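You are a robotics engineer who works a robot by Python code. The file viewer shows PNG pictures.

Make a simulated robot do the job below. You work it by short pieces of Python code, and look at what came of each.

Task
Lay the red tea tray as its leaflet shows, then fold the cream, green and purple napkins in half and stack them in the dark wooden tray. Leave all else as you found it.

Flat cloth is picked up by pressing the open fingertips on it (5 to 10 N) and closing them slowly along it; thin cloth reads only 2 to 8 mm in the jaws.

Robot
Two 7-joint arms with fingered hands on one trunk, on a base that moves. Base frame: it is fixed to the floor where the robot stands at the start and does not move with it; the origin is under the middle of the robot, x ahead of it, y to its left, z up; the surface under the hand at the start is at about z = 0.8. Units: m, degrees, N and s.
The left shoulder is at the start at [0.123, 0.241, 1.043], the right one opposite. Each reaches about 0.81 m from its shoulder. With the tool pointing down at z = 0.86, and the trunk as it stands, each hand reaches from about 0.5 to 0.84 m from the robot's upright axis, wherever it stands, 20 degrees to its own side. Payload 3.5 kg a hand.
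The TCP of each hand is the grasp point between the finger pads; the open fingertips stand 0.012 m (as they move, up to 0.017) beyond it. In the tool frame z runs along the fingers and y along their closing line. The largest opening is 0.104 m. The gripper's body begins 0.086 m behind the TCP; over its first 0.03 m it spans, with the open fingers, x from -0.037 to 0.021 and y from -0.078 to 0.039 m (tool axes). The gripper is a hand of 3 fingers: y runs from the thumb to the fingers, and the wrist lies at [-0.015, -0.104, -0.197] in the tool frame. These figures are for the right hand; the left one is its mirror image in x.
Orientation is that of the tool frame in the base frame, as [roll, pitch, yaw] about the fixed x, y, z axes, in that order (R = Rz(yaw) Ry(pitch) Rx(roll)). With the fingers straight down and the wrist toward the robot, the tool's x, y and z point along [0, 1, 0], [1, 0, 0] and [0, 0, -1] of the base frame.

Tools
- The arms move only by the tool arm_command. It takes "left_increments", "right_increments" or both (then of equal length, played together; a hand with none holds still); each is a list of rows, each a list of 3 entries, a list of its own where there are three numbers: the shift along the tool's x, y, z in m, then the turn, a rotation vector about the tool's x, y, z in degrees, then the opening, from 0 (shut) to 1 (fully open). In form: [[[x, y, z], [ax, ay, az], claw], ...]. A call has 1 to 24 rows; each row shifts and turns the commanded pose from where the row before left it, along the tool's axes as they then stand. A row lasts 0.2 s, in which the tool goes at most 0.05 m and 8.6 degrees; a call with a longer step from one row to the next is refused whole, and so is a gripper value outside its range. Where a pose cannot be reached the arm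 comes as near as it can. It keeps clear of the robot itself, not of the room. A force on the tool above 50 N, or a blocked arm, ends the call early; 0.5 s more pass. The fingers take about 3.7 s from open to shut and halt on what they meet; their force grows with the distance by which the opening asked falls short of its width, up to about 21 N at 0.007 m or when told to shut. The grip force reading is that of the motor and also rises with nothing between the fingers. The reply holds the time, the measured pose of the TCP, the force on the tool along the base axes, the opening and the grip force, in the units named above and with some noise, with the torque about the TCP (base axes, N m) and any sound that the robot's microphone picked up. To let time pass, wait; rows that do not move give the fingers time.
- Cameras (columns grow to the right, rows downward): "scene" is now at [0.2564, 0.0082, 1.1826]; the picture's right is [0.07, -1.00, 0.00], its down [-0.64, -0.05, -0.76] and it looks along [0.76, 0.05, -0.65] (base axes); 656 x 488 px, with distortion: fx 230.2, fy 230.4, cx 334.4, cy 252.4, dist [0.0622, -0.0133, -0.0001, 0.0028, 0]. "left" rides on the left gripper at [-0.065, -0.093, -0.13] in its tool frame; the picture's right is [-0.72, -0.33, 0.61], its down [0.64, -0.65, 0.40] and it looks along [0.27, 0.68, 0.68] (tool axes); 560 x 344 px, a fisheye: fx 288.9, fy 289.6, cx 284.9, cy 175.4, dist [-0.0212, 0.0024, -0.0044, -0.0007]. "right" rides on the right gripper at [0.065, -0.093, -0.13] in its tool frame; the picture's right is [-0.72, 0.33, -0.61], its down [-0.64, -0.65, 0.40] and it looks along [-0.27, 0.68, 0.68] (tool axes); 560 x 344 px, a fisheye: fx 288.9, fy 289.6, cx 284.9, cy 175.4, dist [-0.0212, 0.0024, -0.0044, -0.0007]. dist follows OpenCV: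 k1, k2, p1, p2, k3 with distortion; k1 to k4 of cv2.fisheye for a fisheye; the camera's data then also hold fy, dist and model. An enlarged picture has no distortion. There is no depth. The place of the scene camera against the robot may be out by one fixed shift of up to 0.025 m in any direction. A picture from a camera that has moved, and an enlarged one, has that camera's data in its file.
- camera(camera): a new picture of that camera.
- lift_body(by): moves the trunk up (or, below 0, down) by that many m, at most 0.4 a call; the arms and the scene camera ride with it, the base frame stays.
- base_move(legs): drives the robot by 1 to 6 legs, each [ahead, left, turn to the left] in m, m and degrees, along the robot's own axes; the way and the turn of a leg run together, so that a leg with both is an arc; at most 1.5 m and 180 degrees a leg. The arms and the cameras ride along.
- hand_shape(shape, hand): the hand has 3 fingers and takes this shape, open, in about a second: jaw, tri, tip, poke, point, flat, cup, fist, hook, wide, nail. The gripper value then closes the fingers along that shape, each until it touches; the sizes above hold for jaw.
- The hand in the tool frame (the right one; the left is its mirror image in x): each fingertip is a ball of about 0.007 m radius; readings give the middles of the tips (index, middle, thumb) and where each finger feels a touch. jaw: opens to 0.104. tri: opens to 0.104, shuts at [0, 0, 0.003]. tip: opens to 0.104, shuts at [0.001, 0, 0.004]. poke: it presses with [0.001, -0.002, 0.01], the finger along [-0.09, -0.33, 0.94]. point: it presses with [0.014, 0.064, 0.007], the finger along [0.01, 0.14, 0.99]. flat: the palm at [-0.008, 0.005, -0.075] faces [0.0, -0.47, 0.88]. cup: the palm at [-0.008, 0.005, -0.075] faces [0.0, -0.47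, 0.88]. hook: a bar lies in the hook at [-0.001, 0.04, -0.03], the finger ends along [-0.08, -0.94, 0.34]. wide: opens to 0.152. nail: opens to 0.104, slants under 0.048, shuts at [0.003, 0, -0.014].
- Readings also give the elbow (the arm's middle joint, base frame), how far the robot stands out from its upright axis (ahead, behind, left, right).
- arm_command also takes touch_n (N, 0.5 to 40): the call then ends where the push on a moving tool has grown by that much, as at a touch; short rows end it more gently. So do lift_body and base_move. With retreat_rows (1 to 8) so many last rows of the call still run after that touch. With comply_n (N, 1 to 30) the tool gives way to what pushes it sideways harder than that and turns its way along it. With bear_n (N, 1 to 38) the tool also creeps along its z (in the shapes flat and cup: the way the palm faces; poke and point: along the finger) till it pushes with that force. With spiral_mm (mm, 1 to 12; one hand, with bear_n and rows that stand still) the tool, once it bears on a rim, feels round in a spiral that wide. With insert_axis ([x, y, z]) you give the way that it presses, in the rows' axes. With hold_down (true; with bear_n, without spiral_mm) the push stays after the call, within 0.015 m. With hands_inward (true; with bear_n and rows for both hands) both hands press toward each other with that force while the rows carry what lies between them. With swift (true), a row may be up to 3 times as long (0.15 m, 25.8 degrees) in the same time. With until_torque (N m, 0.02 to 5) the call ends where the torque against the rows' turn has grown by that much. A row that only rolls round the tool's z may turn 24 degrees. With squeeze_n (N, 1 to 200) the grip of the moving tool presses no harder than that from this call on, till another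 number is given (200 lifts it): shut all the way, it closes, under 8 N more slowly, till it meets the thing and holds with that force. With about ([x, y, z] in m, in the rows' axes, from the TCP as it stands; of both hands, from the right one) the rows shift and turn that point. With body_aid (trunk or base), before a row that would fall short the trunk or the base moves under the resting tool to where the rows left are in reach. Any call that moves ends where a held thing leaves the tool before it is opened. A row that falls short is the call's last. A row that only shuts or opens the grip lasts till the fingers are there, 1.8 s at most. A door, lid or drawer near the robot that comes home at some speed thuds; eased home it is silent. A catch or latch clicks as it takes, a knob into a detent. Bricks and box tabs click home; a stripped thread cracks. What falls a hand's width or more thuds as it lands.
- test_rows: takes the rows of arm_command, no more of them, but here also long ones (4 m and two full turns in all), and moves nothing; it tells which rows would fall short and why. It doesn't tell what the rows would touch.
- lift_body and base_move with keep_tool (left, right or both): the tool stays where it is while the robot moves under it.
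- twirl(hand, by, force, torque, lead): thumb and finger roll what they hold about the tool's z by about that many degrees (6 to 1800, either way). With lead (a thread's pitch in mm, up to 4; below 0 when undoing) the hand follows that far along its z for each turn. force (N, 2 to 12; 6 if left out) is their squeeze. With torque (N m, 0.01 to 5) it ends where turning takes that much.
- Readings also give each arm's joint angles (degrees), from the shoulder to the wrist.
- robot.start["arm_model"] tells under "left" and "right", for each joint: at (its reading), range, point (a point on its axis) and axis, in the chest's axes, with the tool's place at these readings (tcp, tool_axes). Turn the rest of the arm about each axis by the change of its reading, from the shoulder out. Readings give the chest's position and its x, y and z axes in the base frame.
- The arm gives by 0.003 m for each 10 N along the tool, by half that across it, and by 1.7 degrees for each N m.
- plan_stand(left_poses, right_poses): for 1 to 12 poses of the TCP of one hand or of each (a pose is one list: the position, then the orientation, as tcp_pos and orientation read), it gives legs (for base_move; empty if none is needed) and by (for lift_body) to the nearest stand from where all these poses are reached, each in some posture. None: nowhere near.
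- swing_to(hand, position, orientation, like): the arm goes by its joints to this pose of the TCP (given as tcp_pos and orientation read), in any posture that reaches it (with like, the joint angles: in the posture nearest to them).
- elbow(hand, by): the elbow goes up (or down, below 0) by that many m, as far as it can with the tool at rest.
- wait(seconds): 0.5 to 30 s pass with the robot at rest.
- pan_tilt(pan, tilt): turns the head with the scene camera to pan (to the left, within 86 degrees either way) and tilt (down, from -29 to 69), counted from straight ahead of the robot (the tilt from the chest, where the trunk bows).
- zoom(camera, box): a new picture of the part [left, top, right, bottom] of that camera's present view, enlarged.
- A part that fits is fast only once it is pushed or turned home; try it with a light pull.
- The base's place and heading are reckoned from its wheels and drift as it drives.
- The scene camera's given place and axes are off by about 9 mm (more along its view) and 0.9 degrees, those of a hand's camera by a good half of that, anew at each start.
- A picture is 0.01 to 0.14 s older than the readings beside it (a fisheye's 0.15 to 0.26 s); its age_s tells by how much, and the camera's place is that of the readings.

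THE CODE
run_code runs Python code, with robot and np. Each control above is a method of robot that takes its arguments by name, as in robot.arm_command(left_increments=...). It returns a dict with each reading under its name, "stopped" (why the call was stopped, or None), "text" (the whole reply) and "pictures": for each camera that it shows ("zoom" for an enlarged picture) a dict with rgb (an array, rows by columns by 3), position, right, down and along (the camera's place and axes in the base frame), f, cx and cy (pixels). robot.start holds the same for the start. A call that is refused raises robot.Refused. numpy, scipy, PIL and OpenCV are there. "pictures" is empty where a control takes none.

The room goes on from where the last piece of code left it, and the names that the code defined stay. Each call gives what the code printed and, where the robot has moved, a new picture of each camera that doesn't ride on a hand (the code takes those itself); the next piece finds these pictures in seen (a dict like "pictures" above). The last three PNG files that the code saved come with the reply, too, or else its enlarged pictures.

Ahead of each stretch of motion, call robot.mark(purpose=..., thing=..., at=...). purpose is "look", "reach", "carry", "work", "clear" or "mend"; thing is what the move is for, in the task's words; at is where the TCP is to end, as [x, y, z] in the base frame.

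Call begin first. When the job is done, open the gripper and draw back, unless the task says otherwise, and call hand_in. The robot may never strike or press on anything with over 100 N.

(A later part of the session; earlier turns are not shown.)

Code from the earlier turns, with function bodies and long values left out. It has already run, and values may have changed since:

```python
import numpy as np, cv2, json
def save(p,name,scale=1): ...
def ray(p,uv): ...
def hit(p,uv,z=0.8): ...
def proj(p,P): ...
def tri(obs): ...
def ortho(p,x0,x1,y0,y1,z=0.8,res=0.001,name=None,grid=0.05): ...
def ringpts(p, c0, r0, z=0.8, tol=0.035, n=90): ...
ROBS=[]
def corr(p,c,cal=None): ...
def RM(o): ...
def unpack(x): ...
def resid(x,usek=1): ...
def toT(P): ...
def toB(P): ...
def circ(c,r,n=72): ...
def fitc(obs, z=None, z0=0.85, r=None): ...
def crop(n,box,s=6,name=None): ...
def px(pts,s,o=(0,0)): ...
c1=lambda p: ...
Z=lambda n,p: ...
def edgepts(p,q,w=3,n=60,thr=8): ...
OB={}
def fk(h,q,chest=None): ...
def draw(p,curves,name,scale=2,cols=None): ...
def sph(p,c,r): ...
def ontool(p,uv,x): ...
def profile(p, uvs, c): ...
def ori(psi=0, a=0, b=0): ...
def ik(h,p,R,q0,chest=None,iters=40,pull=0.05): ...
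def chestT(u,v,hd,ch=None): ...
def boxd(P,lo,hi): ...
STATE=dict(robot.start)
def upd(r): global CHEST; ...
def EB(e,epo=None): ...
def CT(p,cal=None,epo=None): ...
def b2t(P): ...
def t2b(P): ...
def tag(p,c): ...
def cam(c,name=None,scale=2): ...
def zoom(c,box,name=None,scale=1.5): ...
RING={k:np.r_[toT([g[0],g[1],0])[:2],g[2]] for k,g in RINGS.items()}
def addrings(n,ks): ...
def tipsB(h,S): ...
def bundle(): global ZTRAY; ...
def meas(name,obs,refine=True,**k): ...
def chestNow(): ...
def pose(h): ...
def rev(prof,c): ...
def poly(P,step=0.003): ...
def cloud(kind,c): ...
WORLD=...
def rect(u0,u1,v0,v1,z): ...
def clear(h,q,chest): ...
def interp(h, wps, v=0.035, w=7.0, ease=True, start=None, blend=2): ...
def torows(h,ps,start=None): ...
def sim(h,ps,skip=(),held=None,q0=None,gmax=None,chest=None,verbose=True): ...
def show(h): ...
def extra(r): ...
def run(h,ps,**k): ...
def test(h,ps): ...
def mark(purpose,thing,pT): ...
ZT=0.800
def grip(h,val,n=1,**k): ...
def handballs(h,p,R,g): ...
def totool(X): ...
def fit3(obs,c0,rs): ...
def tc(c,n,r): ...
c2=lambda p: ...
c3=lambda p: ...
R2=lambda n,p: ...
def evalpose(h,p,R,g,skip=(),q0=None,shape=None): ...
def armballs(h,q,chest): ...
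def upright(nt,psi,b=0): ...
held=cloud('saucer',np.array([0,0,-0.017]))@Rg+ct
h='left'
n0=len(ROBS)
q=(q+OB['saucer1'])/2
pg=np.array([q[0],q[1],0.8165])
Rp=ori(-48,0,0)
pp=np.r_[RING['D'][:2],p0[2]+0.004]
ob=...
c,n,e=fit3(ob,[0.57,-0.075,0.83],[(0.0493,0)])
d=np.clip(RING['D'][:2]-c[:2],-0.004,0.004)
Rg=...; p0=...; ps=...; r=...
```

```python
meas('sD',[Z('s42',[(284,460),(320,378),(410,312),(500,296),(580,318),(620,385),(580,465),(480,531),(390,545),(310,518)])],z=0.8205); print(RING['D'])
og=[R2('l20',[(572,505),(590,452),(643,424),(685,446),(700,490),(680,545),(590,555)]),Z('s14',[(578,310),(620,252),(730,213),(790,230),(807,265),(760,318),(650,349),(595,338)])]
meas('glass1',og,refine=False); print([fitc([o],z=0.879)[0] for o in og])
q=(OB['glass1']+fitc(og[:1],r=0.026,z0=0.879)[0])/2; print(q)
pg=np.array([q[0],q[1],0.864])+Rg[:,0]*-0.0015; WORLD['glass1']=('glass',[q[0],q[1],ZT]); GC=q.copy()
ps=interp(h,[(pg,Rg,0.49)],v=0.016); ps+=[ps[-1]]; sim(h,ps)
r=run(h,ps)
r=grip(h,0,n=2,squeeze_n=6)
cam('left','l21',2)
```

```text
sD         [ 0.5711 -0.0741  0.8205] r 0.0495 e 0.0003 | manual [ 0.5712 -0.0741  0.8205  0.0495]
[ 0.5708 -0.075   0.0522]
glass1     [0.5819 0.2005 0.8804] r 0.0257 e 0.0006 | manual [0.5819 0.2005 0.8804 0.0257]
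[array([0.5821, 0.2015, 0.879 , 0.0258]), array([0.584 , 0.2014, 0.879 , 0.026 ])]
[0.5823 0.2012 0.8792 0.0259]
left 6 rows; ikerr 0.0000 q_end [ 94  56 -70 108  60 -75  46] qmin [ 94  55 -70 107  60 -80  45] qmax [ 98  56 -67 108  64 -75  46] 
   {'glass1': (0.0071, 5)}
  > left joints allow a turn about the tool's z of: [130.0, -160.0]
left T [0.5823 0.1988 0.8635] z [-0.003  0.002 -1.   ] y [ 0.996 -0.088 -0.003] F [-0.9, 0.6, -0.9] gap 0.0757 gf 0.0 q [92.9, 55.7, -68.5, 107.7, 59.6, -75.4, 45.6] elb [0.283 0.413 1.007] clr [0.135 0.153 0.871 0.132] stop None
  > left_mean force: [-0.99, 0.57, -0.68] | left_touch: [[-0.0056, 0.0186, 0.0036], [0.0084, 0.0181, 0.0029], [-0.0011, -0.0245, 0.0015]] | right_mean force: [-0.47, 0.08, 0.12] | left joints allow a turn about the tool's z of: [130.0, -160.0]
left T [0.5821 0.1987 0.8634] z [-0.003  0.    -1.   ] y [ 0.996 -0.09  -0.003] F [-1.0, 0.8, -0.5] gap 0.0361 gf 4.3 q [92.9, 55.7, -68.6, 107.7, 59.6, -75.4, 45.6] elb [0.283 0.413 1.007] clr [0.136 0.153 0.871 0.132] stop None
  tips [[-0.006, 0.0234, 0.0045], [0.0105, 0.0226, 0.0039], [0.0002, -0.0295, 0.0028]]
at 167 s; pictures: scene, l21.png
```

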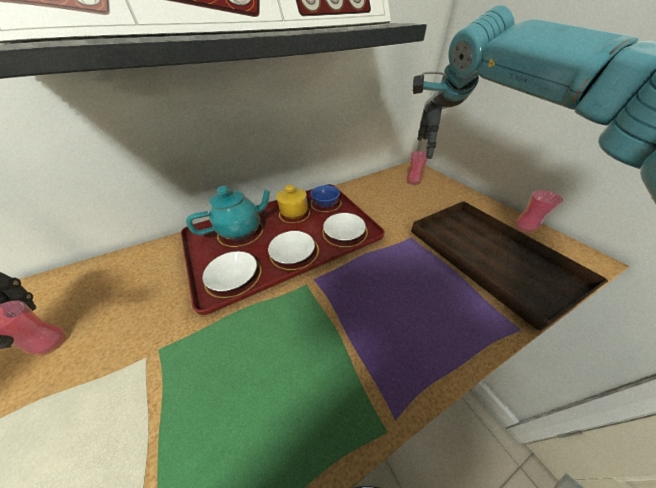

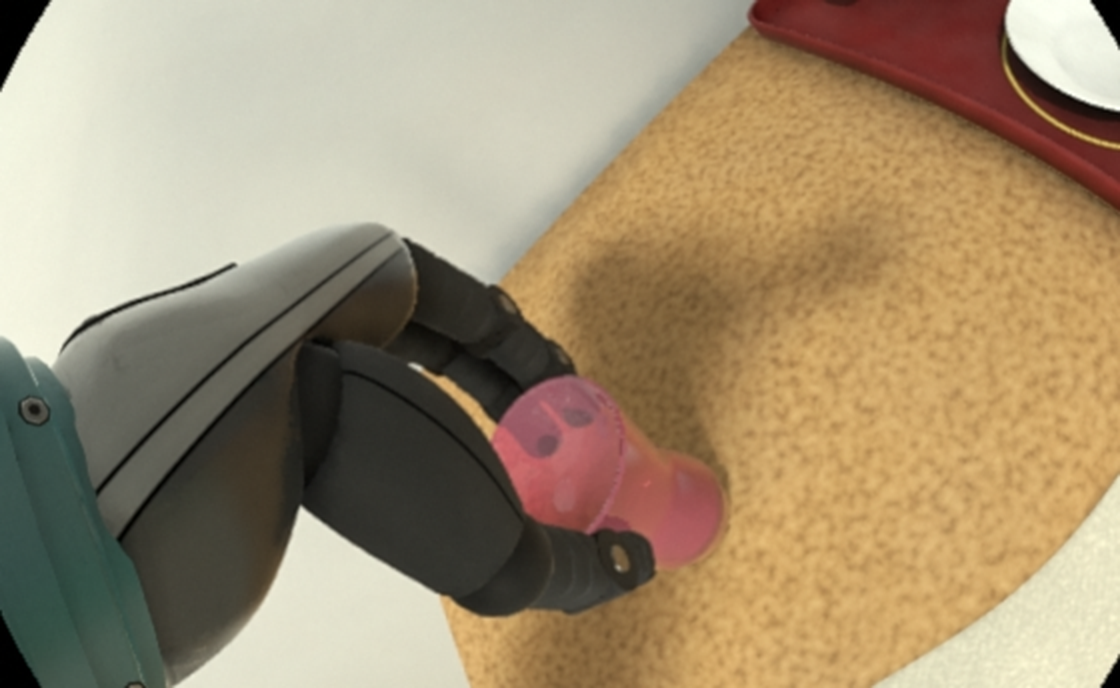

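```python
WORLD['saucer1']=('saucer',[0.5711,-0.0741,0.804])
p0,R0h=pose(h); ct=np.array([0.002,-0.0015,0]); Rp=ori(-5,0,0); pp=np.array([0.5711,-0.0741,p0[2]+0.008])-Rp@ct
heldg=cloud('glass',np.array([0,0,-0.0634]))@Rg+ct
ps=interp(h,[(p0+[0,0,0.036],Rg,0,0.014),(pp+[0,0.03,0.03],Rp,0),(pp+[0,0,0.012],Rp,0,0.015)],v=0.035,blend=3); ps+=[ps[-1]]
sim(h,ps,skip=('glass1',),held=heldg)
mark('carry','glass',pp)
r=run(h,ps); print(STATE['left_fingertips'])
zoom('left',[220,150,420,330],'l22z'); zoom('scene',[160,185,300,310],'s43')
```

```text
left 15 rows; ikerr 0.0000 q_end [105  12 -80  93  53 -89  73] qmin [ 93  12 -80  93  52 -91  45] qmax [105  56 -68 108  62 -76  73] 
   {'held-saucer1': (0.012, 13), 'held-redrim': (0.0219, 9)}
  > left_touch: [[-0.0058, 0.0185, 0.0033], [0.0095, 0.0173, 0.0027], [-0.0005, -0.0244, 0.0026]] | left joints allow a turn about the tool's z of: [120.0, -80.0]
left T [ 0.5731 -0.0762  0.8839] z [ 0.003 -0.002 -1.   ] y [ 0.996 -0.088  0.003] F [-0.7, 0.2, -1.2] gap 0.0352 gf 6.0 q [101.4, 11.4, -76.7, 92.6, 49.6, -91.0, 70.6] elb [0.394 0.211 1.023] clr [0.057 0.163 0.597 0.152] stop None
[[-0.0062, 0.0226, 0.0041], [0.0111, 0.0225, 0.0033], [0.0002, -0.0295, 0.0028]]
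at 170 s; pictures: scene, l22z.png, s43.png
```

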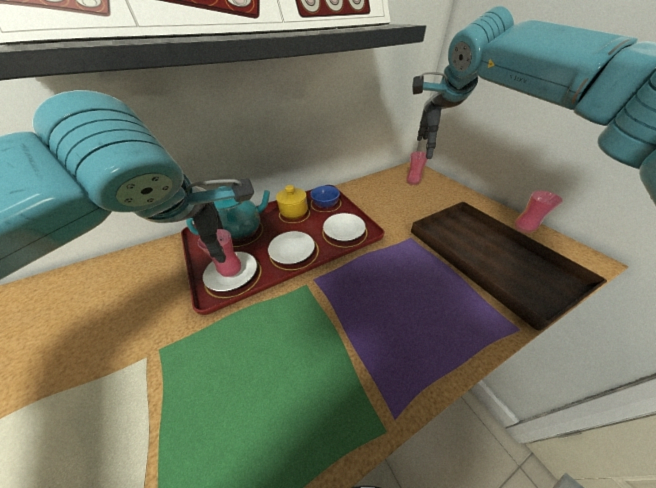

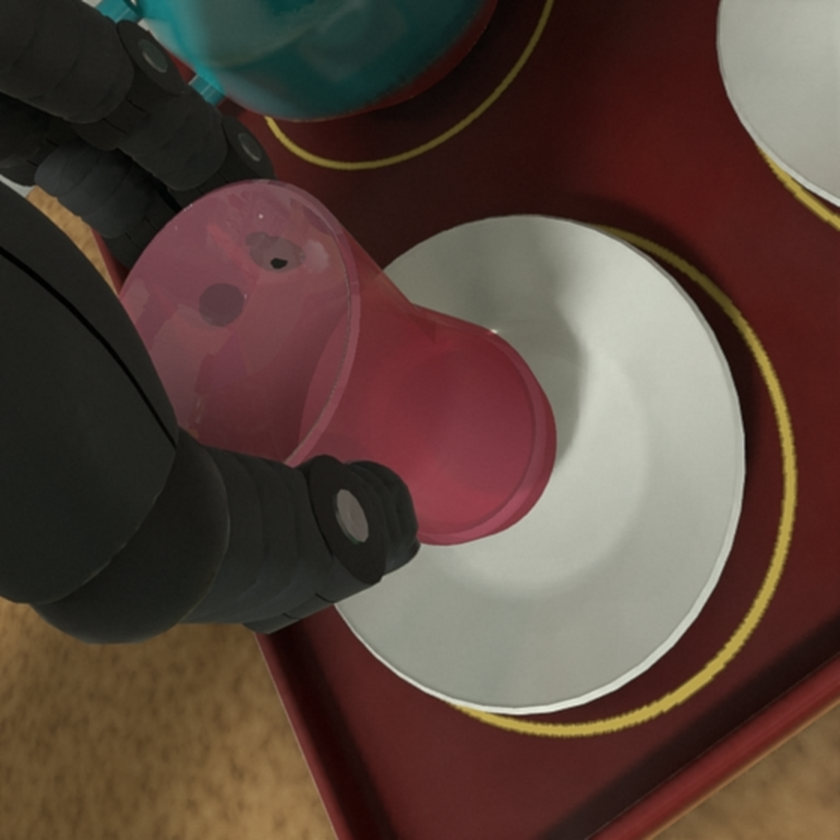

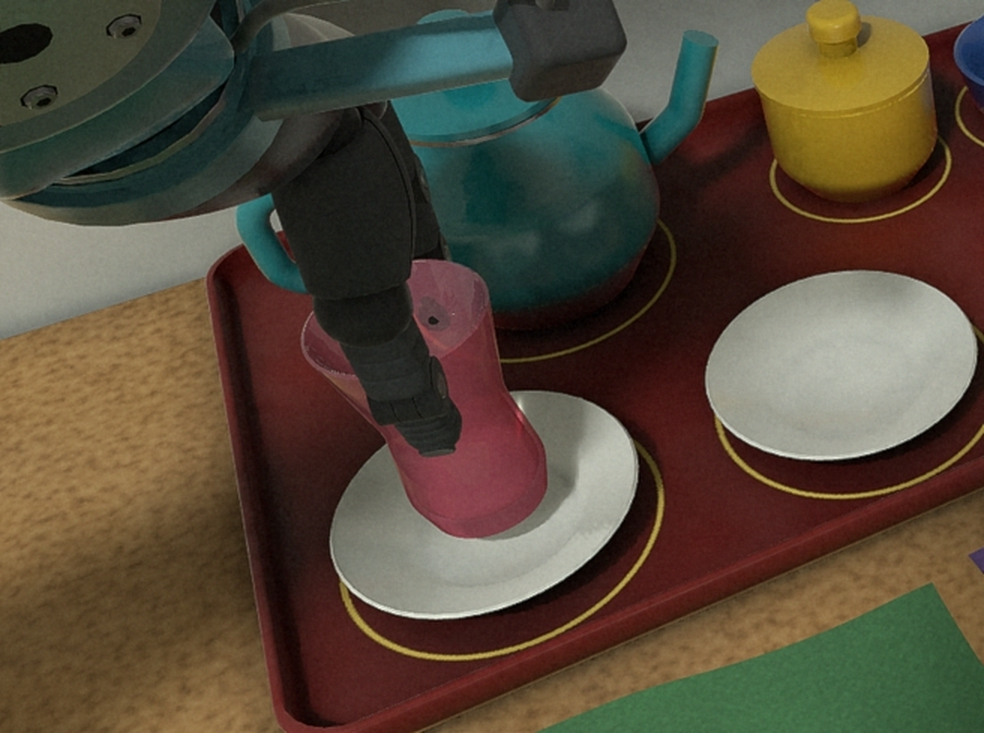

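```python
print('foot on table',fitc([Z('s14',[(745,545),(795,563),(850,548),(870,532)])],z=0.800)[0],GC)
rim=[Z('l22z',[(122,288),(175,215),(255,179),(320,203),(360,290),(345,385),(298,462)]),Z('s43',[(302,343),(315,312),(430,259),(475,272),(491,305),(465,342),(335,372)])]
foot=[Z('l22z',[(550,400),(556,440),(545,482),(510,522),(450,545)]),Z('s43',[(440,528),(480,537),(515,527),(535,510)])]
c,n,e=fit3([(*o,0) for o in rim]+[(*o,1) for o in foot],[0.571,-0.074,0.90],[(0.026,0),(0.019,-0.0795)]); print(c,n,np.degrees(np.arccos(n[2])),e,'foot',c-0.0795*n)
print(fitc(rim,z0=0.9),fitc(foot,z0=0.82))
print('saucer',fitc([Z('l22z',[(385,268),(450,228),(530,214),(640,250),(720,345),(745,470),(700,615),(600,698),(510,714),(400,677)]),Z('s43',[(330,540),(365,463),(545,391),(610,412),(639,470),(590,555),(440,618),(360,598)])],z0=0.82))
```

```text
foot on table [0.5823 0.2003 0.8    0.0194] [0.5823 0.2012 0.8792 0.0259]
[ 0.5723 -0.0753  0.9   ] [ 0.0046 -0.0054  1.    ] 0.4074594512496893 0.0006942477238683176 foot [ 0.5719 -0.0749  0.8205]
(array([ 0.5698, -0.076 ,  0.9022,  0.0253]), 0.00048387328066724336) (array([ 0.573 , -0.0748,  0.8195,  0.0191]), 0.0007483205880478876)
saucer (array([ 0.5707, -0.0756,  0.8203,  0.0495]), 0.0015376927319191798)
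at 170 s; pictures: none, as the robot has not moved
```

```python
p0,R0h=pose(h)
r=run(h,interp(h,[(p0+[-0.001,0.0003,-0.004],None,0),(p0+[-0.001,0.0003,-0.018],None,0)],v=0.003,blend=1),touch_n=3); print(pose(h)[0]-p0)
if r['stopped']:
    park=np.array([0.53,0.10,0.93]); mark('clear','glass',park)
    r=grip(h,0.48)
    if 'left_touch' not in r['text']:
        WORLD['glass1']=('glass',[0.5711,-0.0745,0.808])
        p0,R0h=pose(h)
        ps=interp(h,[(p0+[-0.001,0,0.045],None,0.48,0.016),(park,ori(-10,0,0),0.48)],v=0.04,blend=2)
        sim(h,ps); r=run(h,ps)
        zoom('scene',[160,185,300,310],'s44')
        cam('right','r19',2); zoom('scene',[370,110,480,200],'s45')
```

```text
> left_touch: [[-0.0059, 0.0183, 0.0033], [0.0093, 0.0171, 0.0025], [-0.0012, -0.0249, 0.0026]] | left joints allow a turn about the tool's z of: [120.0, -80.0] | stopped in row 7 (left hand): the force on the tool changed by as much as was asked; the commanded pose now lies on the row's line, as far along as the tool got
left T [ 0.5723 -0.076   0.8711] z [ 0.005 -0.004 -1.   ] y [ 0.996 -0.09   0.005] F [-0.2, 0.6, -0.9] gap 0.0352 gf 5.8 q [99.9, 11.7, -77.3, 93.2, 48.2, -90.2, 71.1] elb [0.393 0.213 1.015] clr [0.063 0.164 0.598 0.139] stop stopped in row 7 (left hand): the force on the tool changed by as much as was asked; the commanded pose now lies on the row's line, as far along as the tool got
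[-0.0008  0.0002 -0.0128]
  > left_mean force: [-0.07, 0.58, -1.0] | right_mean force: [-0.4, -0.16, 0.38] | left joints allow a turn about the tool's z of: [120.0, -80.0]
left T [ 0.5724 -0.0762  0.871 ] z [ 0.005 -0.002 -1.   ] y [ 0.996 -0.09   0.005] F [-0.1, 0.6, -1.3] gap 0.075 gf 0.2 q [99.9, 11.6, -77.3, 93.2, 48.2, -90.2, 71.1] elb [0.393 0.213 1.015] clr [0.064 0.164 0.597 0.139] stop None
  tips [[-0.0058, 0.0442, 0.0043], [0.0108, 0.0433, 0.0035], [-0.0004, -0.0455, 0.0034]]
left 9 rows; ikerr 0.0000 q_end [105  46 -71 118  65 -88  58] qmin [101  11 -77  92  49 -93  58] qmax [105  46 -71 118  65 -88  71] 
   {'glass1': (0.0068, 0), 'pot': (0.0373, 0)}
  > left joints allow a turn about the tool's z of: [190.0, -150.0]
left T [0.5285 0.1004 0.9308] z [ 0.001  0.005 -1.   ] y [ 0.986 -0.167 -0.   ] F [0.5, -0.3, -0.6] gap 0.0748 gf 0.0 q [100.0, 44.6, -64.7, 118.2, 62.8, -91.9, 57.1] elb [0.326 0.373 1.029] clr [0.065 0.207 0.781 0.174] stop None
at 176 s; pictures: scene, s44.png, r19.png, s45.png
```

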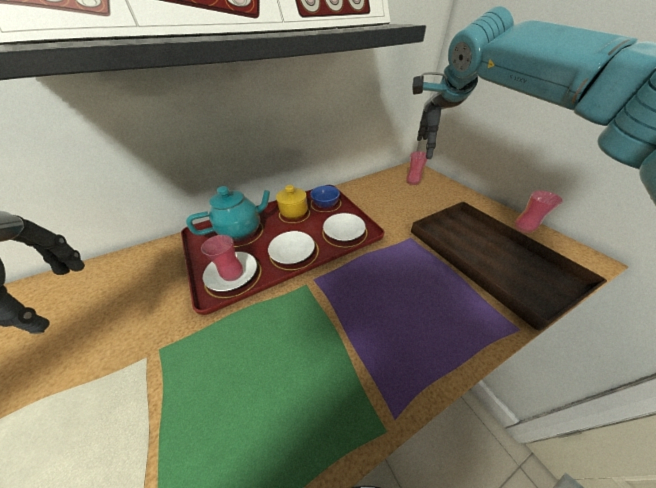

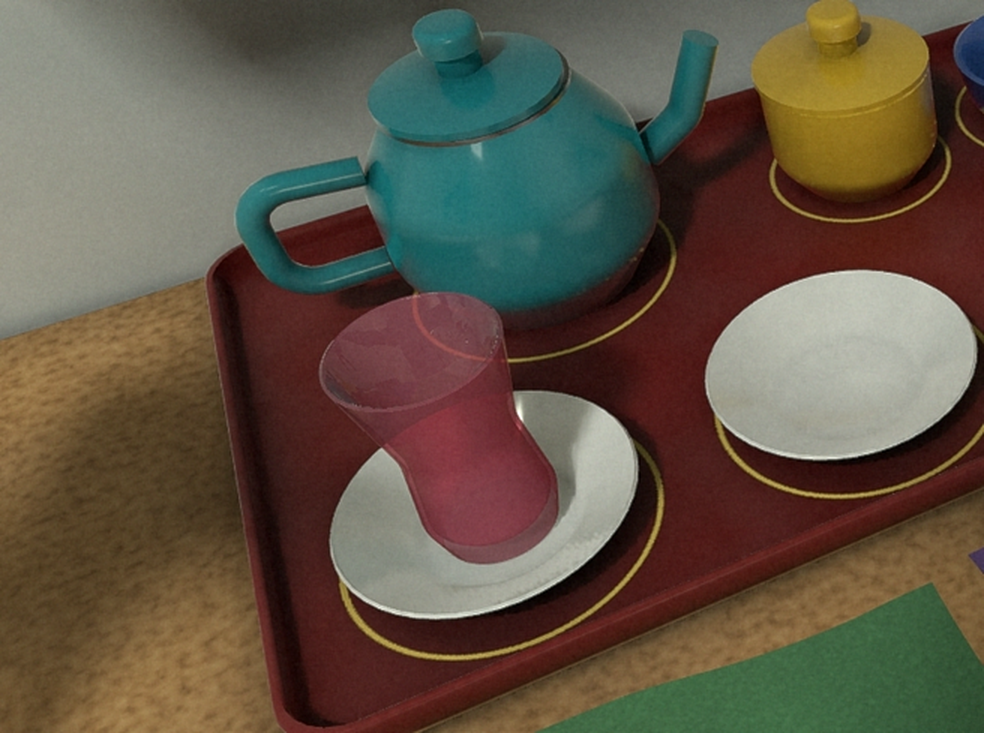

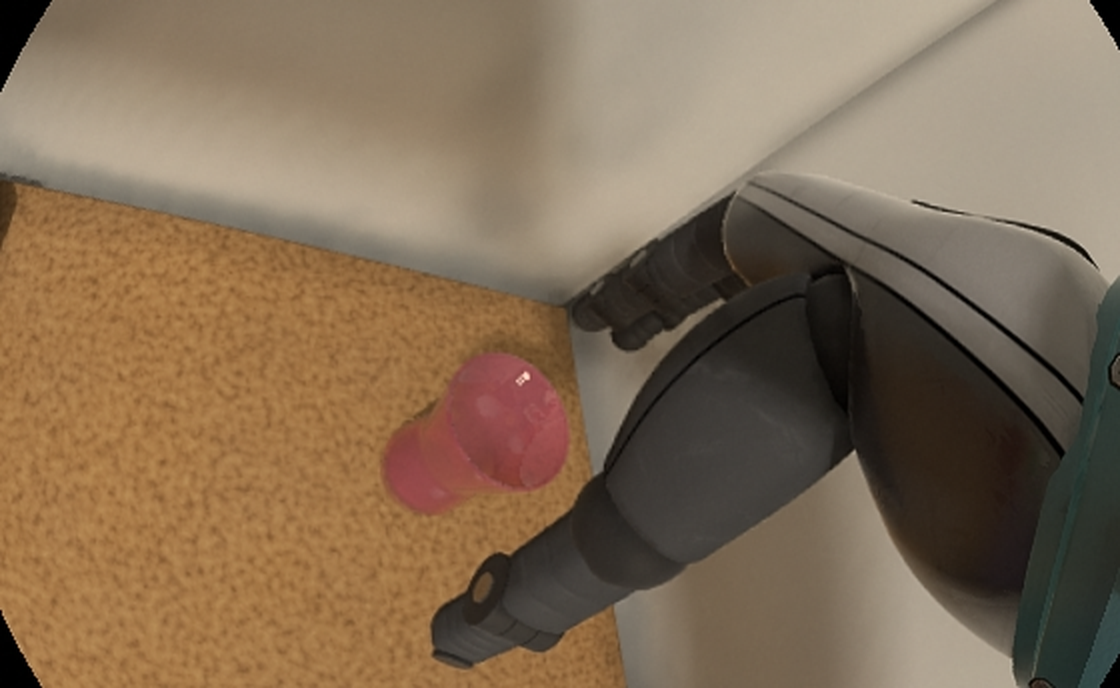

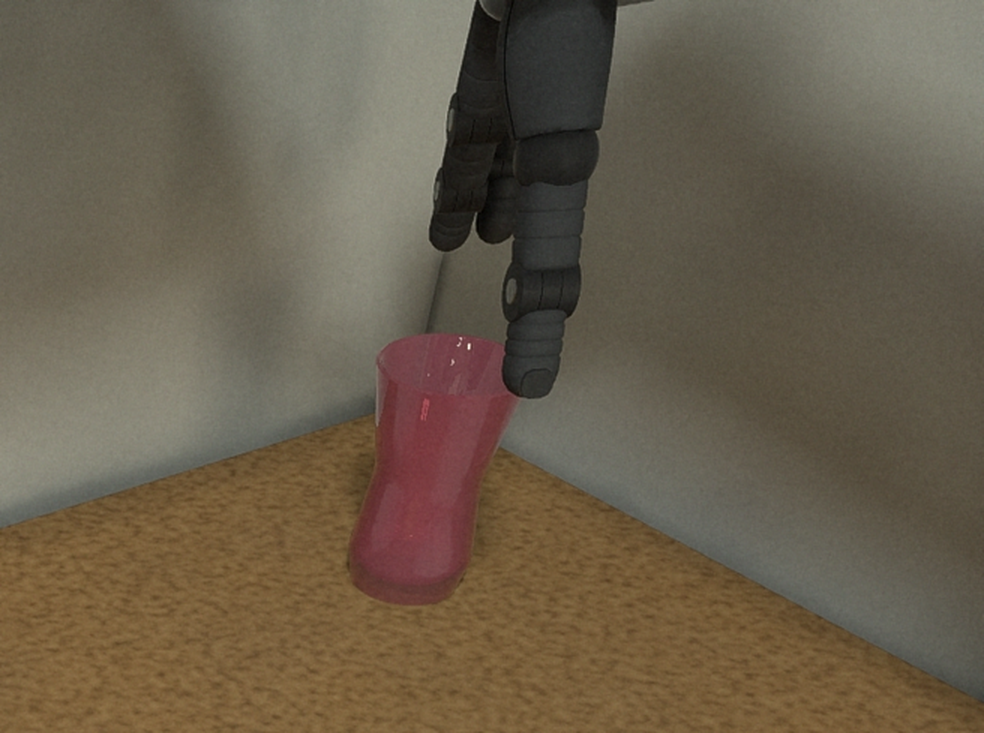

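```python
h='right'
og=[R2('r19',[(447,402),(462,367),(497,352),(545,376),(570,435),(555,478),(525,490),(470,460)]),Z('s37',[(283,128),(355,101),(448,143),(385,168)]),R2('r16',[(503,68),(528,46),(585,72),(626,132),(608,158),(545,125)])]
meas('glass3',og,refine=False); print([fitc([o],z=0.879)[0] for o in og])
q=fitc(og[:1],z=0.878)[0]; GC=q.copy(); Rg=ori(-35,0,0)
pg=np.array([q[0],q[1],0.864])+Rg[:,0]*0.002; WORLD['glass3']=('glass',[q[0],q[1],ZT])
ps=interp(h,[(pg+[0,0,0.03],Rg,0.52),(pg,Rg,0.5)],v=0.016); ps+=[ps[-1]]; sim(h,ps)
mark('reach','glass',pg)
r=run(h,ps)
r=grip(h,0,n=2,squeeze_n=6)
cam('right','r20',2)
```

```text
glass3     [ 0.6645 -0.638   0.8793] r 0.0259 e 0.0009 | manual [ 0.6645 -0.638   0.8793  0.0259]
[array([ 0.6646, -0.6381,  0.879 ,  0.0258]), array([ 0.6637, -0.6381,  0.879 ,  0.0258]), array([ 0.6659, -0.6391,  0.879 ,  0.0262])]
right 6 rows; ikerr 0.0000 q_end [ 111   53  -96   45 -106   58 -147] qmin [ 111   53  -97   45 -108   58 -148] qmax [ 118   57  -96   55 -105   65 -143] 
   {'glass3': (0.0076, 4)}
  > right joints allow a turn about the tool's z of: [40.0, -10.0]
right T [ 0.666  -0.6371  0.8643] z [-0.004 -0.003 -1.   ] y [ 0.818 -0.576 -0.002] F [-0.2, 0.3, 0.3] gap 0.0755 gf 0.0 q [111.5, 52.6, -96.2, 45.1, -105.6, 58.5, -147.0] elb [ 0.3   -0.524  1.058] clr [0.074 0.075 0.074 0.132] stop None
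  > left_mean force: [0.52, -0.27, -0.58] | right_mean force: [-0.26, 0.13, 0.22] | right_touch: [[0.0043, 0.0188, 0.0035], [-0.0104, 0.0187, 0.0036], [-0.0015, -0.0245, 0.0019]] | right joints allow a turn about the tool's z of: [40.0, -10.0]
right T [ 0.666  -0.6371  0.8641] z [-0.004 -0.003 -1.   ] y [ 0.818 -0.576 -0.002] F [-0.2, 0.0, 0.3] gap 0.0385 gf 5.7 q [111.5, 52.6, -96.2, 45.1, -105.6, 58.4, -147.0] elb [ 0.3   -0.524  1.058] clr [0.074 0.075 0.074 0.132] stop None
  tips [[0.0062, 0.0241, 0.0044], [-0.0108, 0.0243, 0.0038], [-0.0002, -0.0295, 0.0036]]
at 180 s; pictures: scene, r20.png
```

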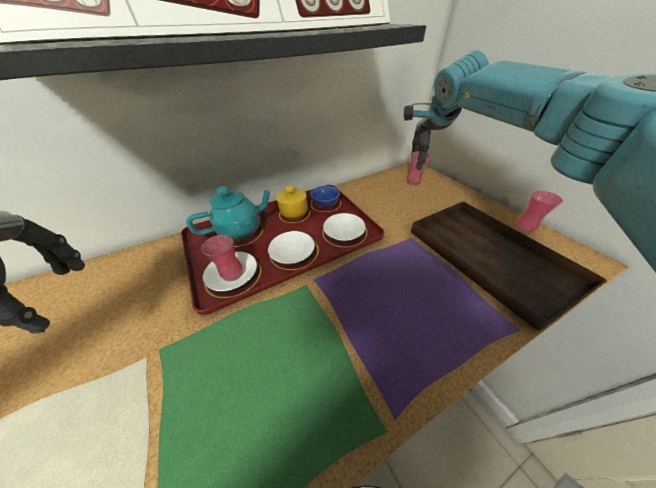

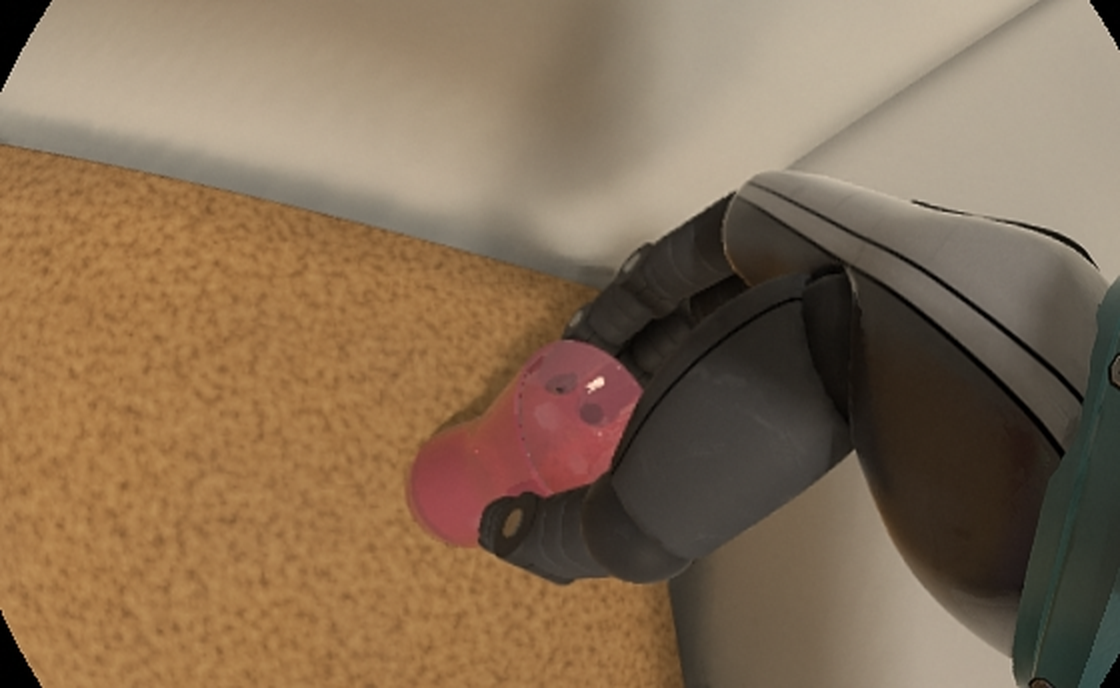

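```python
p0,R0h=pose(h); ct=np.array([-0.0022,-0.0015,0]); Rp=ori(-10,0,0); pp=np.array([0.571,-0.2018,p0[2]+0.008])-Rp@ct
heldg=cloud('glass',np.array([0,0,-0.064]))@Rg+ct
ps=interp(h,[(p0+[-0.004,0.002,0.02],Rg,0,0.012),(np.array([0.57,-0.54,0.90]),ori(-25,0,0),0),(pp+[0,-0.03,0.03],Rp,0),(pp+[0,0,0.012],Rp,0,0.015)],v=0.04,blend=3); ps+=[ps[-1]]
sim(h,ps,skip=('glass3',),held=heldg)
mark('carry','glass',pp)
r=run(h,ps); print(STATE['right_fingertips'])
zoom('right',[150,150,350,330],'r21z'); zoom('scene',[225,170,355,285],'s46')
```

```text
right 19 rows; ikerr 0.0000 q_end [ 117   35  -96  108 -119   83  -95] qmin [ 112   35  -97   46 -119   59 -147] qmax [ 119   73  -94  111 -106   84  -95] 
   {'held-saucer2': (0.0121, 17), 'held-saucer3': (0.0161, 9), 'held-redrim': (0.022, 9)}
  > right_touch: [[0.0029, 0.0184, 0.0024], [-0.0086, 0.0187, 0.0028], [-0.0008, -0.0229, 0.0013]] | right joints allow a turn about the tool's z of: [120.0, -50.0]
right T [ 0.5716 -0.1997  0.8859] z [ 0.004  0.003 -1.   ] y [ 0.985 -0.171  0.003] F [-0.2, 0.0, -0.2] gap 0.0372 gf 5.8 q [117.6, 35.5, -96.1, 108.1, -118.5, 83.0, -94.8] elb [ 0.353 -0.453  1.091] clr [0.06  0.165 0.249 0.155] stop None
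[[0.0062, 0.0241, 0.0044], [-0.0108, 0.0243, 0.0038], [-0.0007, -0.0298, 0.0025]]
at 184 s; pictures: scene, r21z.png, s46.png
```

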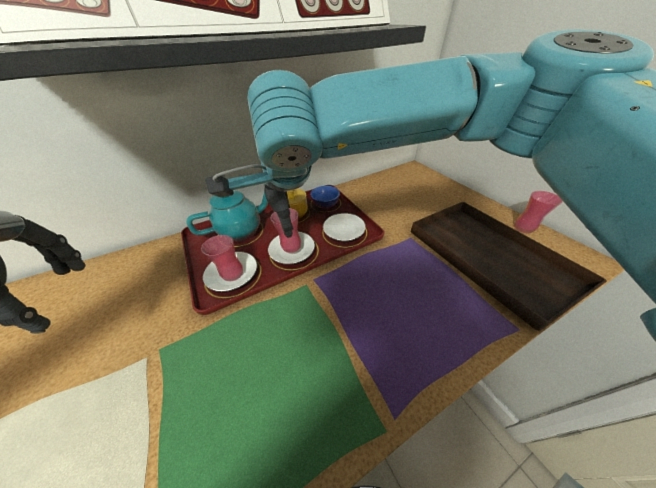

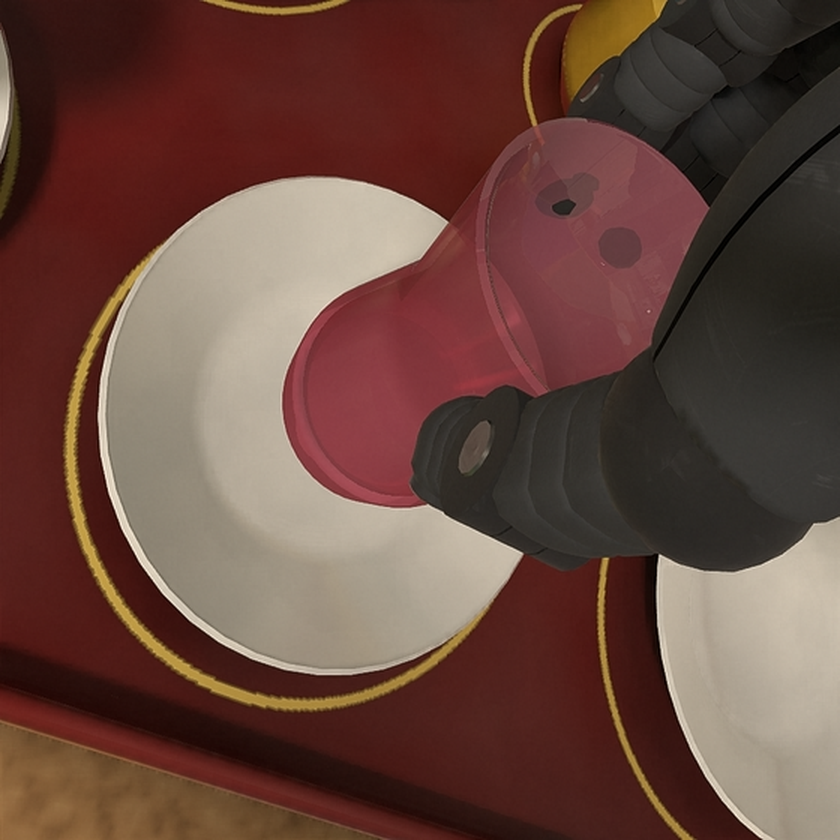

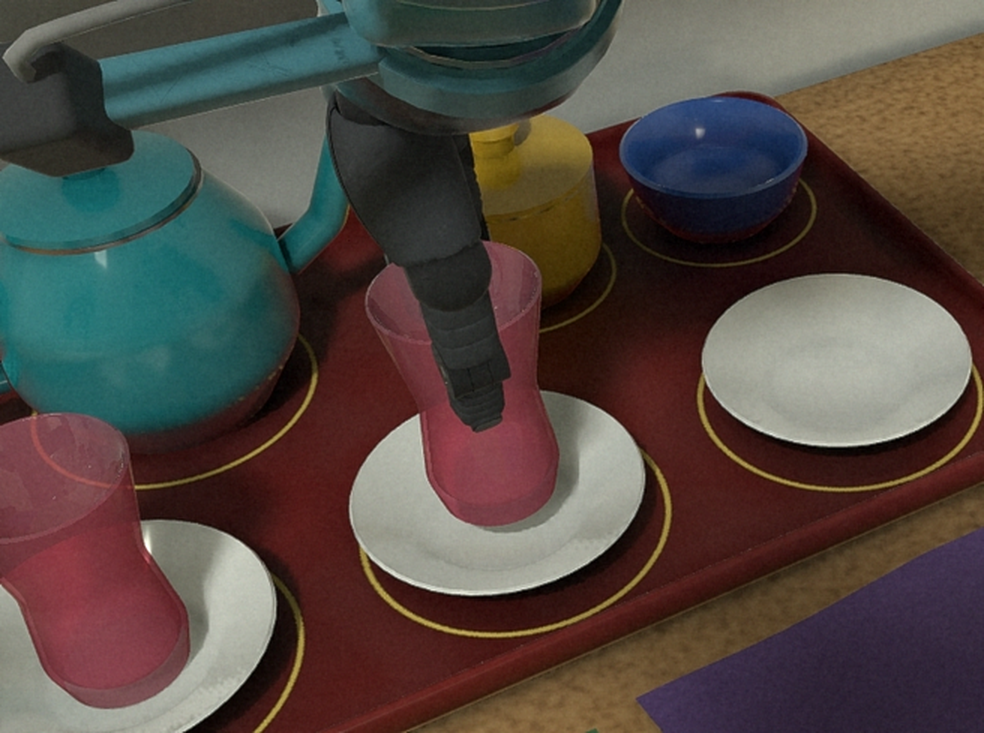

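```python
rim=[Z('r21z',[(476,245),(495,165),(535,126),(570,117),(640,140),(705,205),(495,325),(535,385)]),Z('s46',[(365,303),(385,268),(490,241),(525,254),(541,280),(515,322),(420,343),(380,328)])]
foot=[Z('r21z',[(288,370),(283,410),(300,460),(345,497),(395,507)]),Z('s46',[(455,517),(485,526),(520,520),(545,503)])]
c,n,e=fit3([(*o,0) for o in rim]+[(*o,1) for o in foot],[0.571,-0.2,0.90],[(0.026,0),(0.019,-0.0795)]); ft=c-0.0795*n; print(c,n,np.degrees(np.arccos(n[2])),e,'foot',ft)
sq,e=fitc([Z('r21z',[(98,420),(125,300),(200,211),(310,176),(400,196),(125,540),(220,645),(330,674),(440,645),(510,575)]),Z('s46',[(349,503),(380,443),(560,393),(620,420),(646,475),(600,550),(480,595),(385,570)])],z0=0.82); print(sq,e)
p0,R0h=pose(h); d=np.clip(sq[:2]-ft[:2],-0.003,0.003); print(d)
r=run(h,interp(h,[(p0+np.r_[d,-0.004],None,0),(p0+np.r_[d,-0.02],None,0)],v=0.003,blend=1),touch_n=3); print(pose(h)[0]-p0)
for psi in (-20,-30,-40): print(psi,evalpose(h,[0.371,-0.699,0.864],ori(psi,0,0),0.068,skip=('glass2',)))
if r['stopped']:
    pre=np.array([0.371,-0.692,0.915]); mark('clear','glass',pre)
    r=grip(h,0.47)
    if 'right_touch' not in r['text']:
        WORLD['glass3']=('glass',[sq[0],sq[1],0.808])
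        p0,R0h=pose(h); Rg=ori(-32,0,0)
        ps=interp(h,[(p0+[-0.001,0,0.045],None,0.47,0.016),(np.array([0.39,-0.63,0.925]),Rg,0.46),(pre,Rg,0.46,0.025)],v=0.045,blend=2); ps+=[ps[-1]]*2
        sim(h,ps); mark('reach','glass',[0.371,-0.699,0.864]); r=run(h,ps)
        cam('right','r22',2); zoom('scene',[225,170,355,285],'s47')
```

```text
[ 0.5706 -0.2015  0.9019] [0.0253 0.0102 0.9996] 1.5596840704717865 0.00045376575682917357 foot [ 0.5686 -0.2023  0.8224]
[ 0.5686 -0.2003  0.8229  0.0488] 0.0010288965567408286
[-0.     0.002]
  > right_touch: [[0.0042, 0.0192, 0.0031], [-0.0101, 0.0196, 0.0032], [-0.0015, -0.0242, 0.0026]] | right joints allow a turn about the tool's z of: [130.0, -50.0] | stopped in row 7 (right hand): the force on the tool changed by as much as was asked; the commanded pose now lies on the row's line, as far along as the tool got
right T [ 0.5715 -0.1981  0.872 ] z [ 0.002  0.003 -1.   ] y [ 0.985 -0.171  0.002] F [-0.8, -0.3, 1.2] gap 0.0352 gf 5.8 q [116.1, 35.2, -96.9, 108.3, -120.2, 82.2, -93.8] elb [ 0.354 -0.452  1.084] clr [0.066 0.166 0.25  0.14 ] stop stopped in row 7 (right hand): the force on the tool changed by as much as was asked; the commanded pose now lies on the row's line, as far along as the tool got
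[-0.      0.0017 -0.0139]
-20 [ 116  113  -92  101  -98   61 -171] err 0.001 {'rw': 0.016, 'tab': 0.053, 'woodrim': 0.054}
-30 [ 116  113  -92  105 -106   63 -156] err 0.000 {'rw': 0.013, 'woodrim': 0.049, 'tab': 0.053}
-40 [ 116  112  -93  108 -114   67 -142] err 0.000 {'rw': 0.009, 'woodrim': 0.045, 'tab': 0.053}
  > left_mean force: [0.29, 0.1, -0.28] | right_mean force: [-0.49, -0.15, 0.61] | right joints allow a turn about the tool's z of: [130.0, -50.0]
right T [ 0.5717 -0.198   0.8718] z [ 0.004  0.003 -1.   ] y [ 0.985 -0.171  0.003] F [-0.5, 0.1, 0.5] gap 0.0708 gf 0.0 q [116.0, 35.2, -96.9, 108.3, -120.3, 82.2, -93.7] elb [ 0.354 -0.452  1.084] clr [0.066 0.165 0.25  0.14 ] stop None
  tips [[0.0061, 0.0417, 0.0046], [-0.011, 0.042, 0.0044], [-0.0013, -0.0446, 0.0029]]
right 19 rows; ikerr 0.0000 q_end [ 117  111  -84  106 -105   73 -154] qmin [ 117   35  -97  106 -119   73 -154] qmax [ 125  111  -84  129 -105   87  -94] 
   {'glass3': (0.0052, 0), 'rightwall': (0.0198, 18), 'glass2': (0.0275, 18)}
  > left_mean force: [-0.55, 0.7, -0.76] | right_mean force: [-0.42, 0.17, 0.09] | right joints allow a turn about the tool's z of: [70.0, -10.0]
right T [ 0.3702 -0.6923  0.914 ] z [-0.001 -0.001 -1.   ] y [ 0.85  -0.528  0.   ] F [-0.8, 0.1, 0.2] gap 0.0704 gf 0.0 q [126.5, 111.4, -89.5, 105.6, -107.6, 76.7, -155.3] elb [ 0.017 -0.594  1.016] clr [0.253 0.37  0.02  0.161] stop None
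at 192 s; pictures: scene, r22.png, s47.png
```

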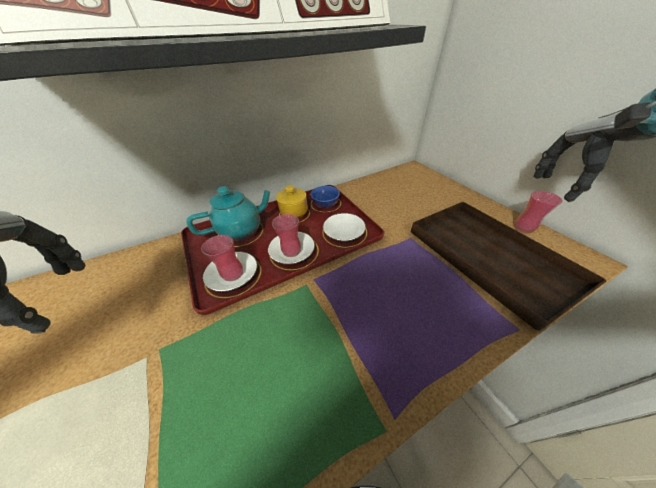

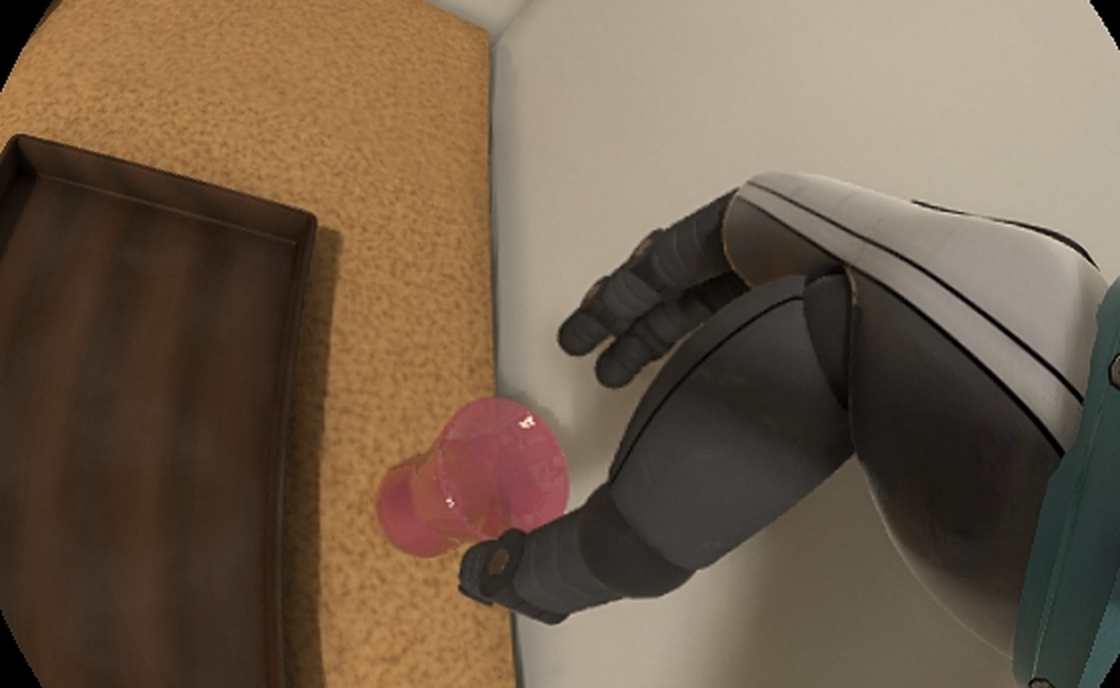

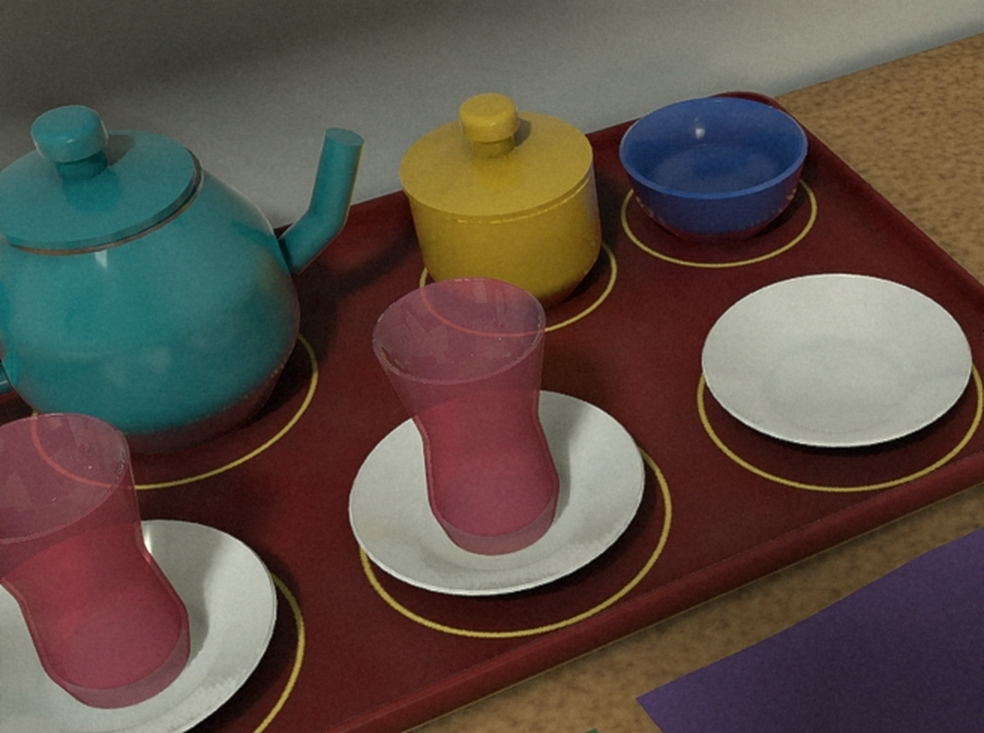

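```python
og=[R2('r22',[(438,455),(455,413),(495,397),(545,422),(570,480),(563,512),(450,508),(478,538)]),Z('s29',[(341,326),(380,308),(492,358),(455,379),(380,362),(445,322)]),R2('r11',[(563,70),(585,52),(640,80),(695,165),(680,188),(610,150)])]
meas('glass2',og,refine=False); print([fitc([o],z=0.879)[0] for o in og])
q=fitc(og[:1],z=0.8785)[0]
pg=np.array([q[0],q[1],0.864])+Rg[:,0]*0.002; WORLD['glass2']=('glass',[q[0],q[1],ZT])
ps=interp(h,[(pg+[0,0,0.03],Rg,0.46),(pg,Rg,0.46)],v=0.014); ps+=[ps[-1]]; sim(h,ps)
r=run(h,ps)
r=grip(h,0,n=2,squeeze_n=6)
cam('right','r23',2)
```

```text
glass2     [ 0.3704 -0.6981  0.8795] r 0.0262 e 0.0009 | manual [ 0.3704 -0.6981  0.8795  0.0262]
[array([ 0.3708, -0.6986,  0.879 ,  0.0263]), array([ 0.3692, -0.6978,  0.879 ,  0.0261]), array([ 0.372 , -0.6995,  0.879 ,  0.0264])]
right 6 rows; ikerr 0.0000 q_end [ 117  113  -93  106 -108   64 -153] qmin [ 117  112  -93  105 -109   64 -155] qmax [ 125  113  -90  106 -108   75 -153] 
   {'glass2': (0.0057, 5), 'rightwall': (0.0145, 2)}
  > right joints allow a turn about the tool's z of: [90.0, -10.0]
right T [ 0.3725 -0.6964  0.8644] z [-0.001  0.002 -1.   ] y [ 0.847 -0.532 -0.002] F [-0.1, 0.0, 0.6] gap 0.0704 gf 0.0 q [125.7, 113.2, -97.9, 105.7, -110.3, 67.8, -153.7] elb [ 0.009 -0.59   1.01 ] clr [0.267 0.368 0.015 0.133] stop None
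  > left_mean force: [-0.39, 0.8, -0.89] | right_mean force: [-0.38, 0.19, 0.6] | right_touch: [[0.0042, 0.02, 0.0029], [-0.0104, 0.0199, 0.003], [-0.0011, -0.0234, 0.0013]] | right joints allow a turn about the tool's z of: [90.0, -10.0]
right T [ 0.3726 -0.6964  0.8644] z [-0.001  0.002 -1.   ] y [ 0.847 -0.532 -0.002] F [-0.6, 0.3, 0.4] gap 0.0389 gf 4.7 q [125.7, 113.2, -97.9, 105.7, -110.3, 67.8, -153.7] elb [ 0.009 -0.59   1.01 ] clr [0.267 0.368 0.015 0.133] stop None
  tips [[0.0063, 0.0248, 0.0046], [-0.011, 0.0246, 0.0039], [0.0, -0.0281, 0.0033]]
at 195 s; pictures: scene, r23.png
```

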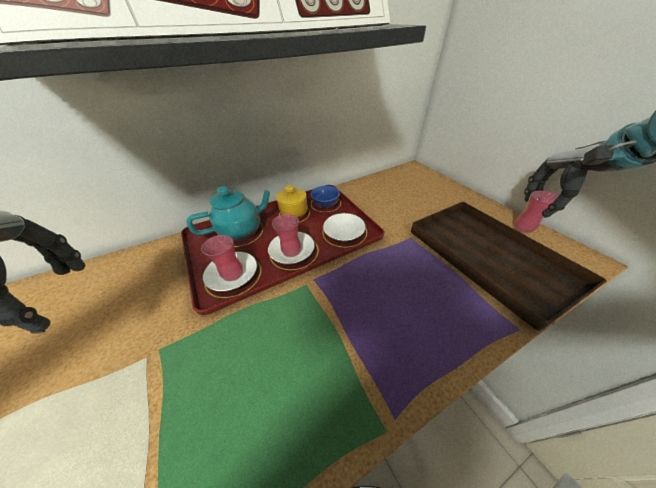

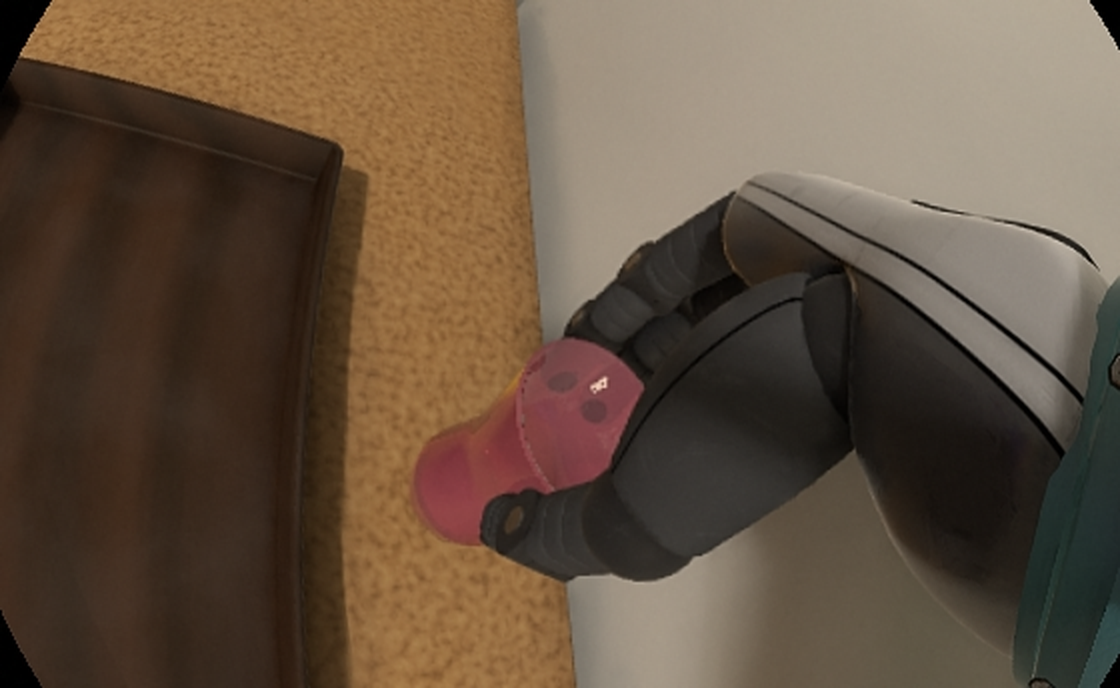

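```python
p0,R0h=pose(h); ct=np.array([-0.0025,-0.0005,0]); Rp=ori(-10,0,0); pp=np.array([0.5705,-0.3351,p0[2]+0.008])-Rp@ct
heldg=cloud('glass',np.array([0,0,-0.064]))@Rg+ct
ps=interp(h,[(p0+[0,0.003,0.04],Rg,0,0.015),(pp+[-0.015,-0.03,0.031],Rp,0),(pp+[0,0,0.012],Rp,0,0.015)],v=0.04,blend=3); ps+=[ps[-1]]
sim(h,ps,skip=('glass2',),held=heldg)
mark('carry','glass',pp)
r=run(h,ps); print(STATE['right_fingertips'])
zoom('right',[150,150,350,330],'r24z'); zoom('scene',[285,160,405,265],'s48')
```

```text
right 18 rows; ikerr 0.0000 q_end [ 112   57  -89  112 -119   78 -113] qmin [ 112   57  -96  106 -119   68 -154] qmax [ 124  113  -87  120 -108   79 -113] 
   {'held-saucer3': (0.0124, 16), 'rightwall': (0.0156, 0), 'held-woodrim': (0.0168, 9), 'held-redrim': (0.0234, 12)}
  > right_touch: [[0.0039, 0.0189, 0.0028], [-0.01, 0.0195, 0.0032], [-0.0008, -0.0231, 0.0027]] | right joints allow a turn about the tool's z of: [150.0, -40.0]
right T [ 0.572  -0.3331  0.8849] z [-0.001  0.002 -1.   ] y [ 0.985 -0.174 -0.002] F [-0.4, 0.0, -0.1] gap 0.0378 gf 5.8 q [120.0, 56.8, -99.3, 111.3, -116.6, 74.0, -110.8] elb [ 0.28  -0.539  1.083] clr [0.059 0.165 0.164 0.153] stop None
[[0.0059, 0.0233, 0.0036], [-0.011, 0.0246, 0.0039], [0.0, -0.0286, 0.0034]]
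at 199 s; pictures: scene, r24z.png, s48.png
```

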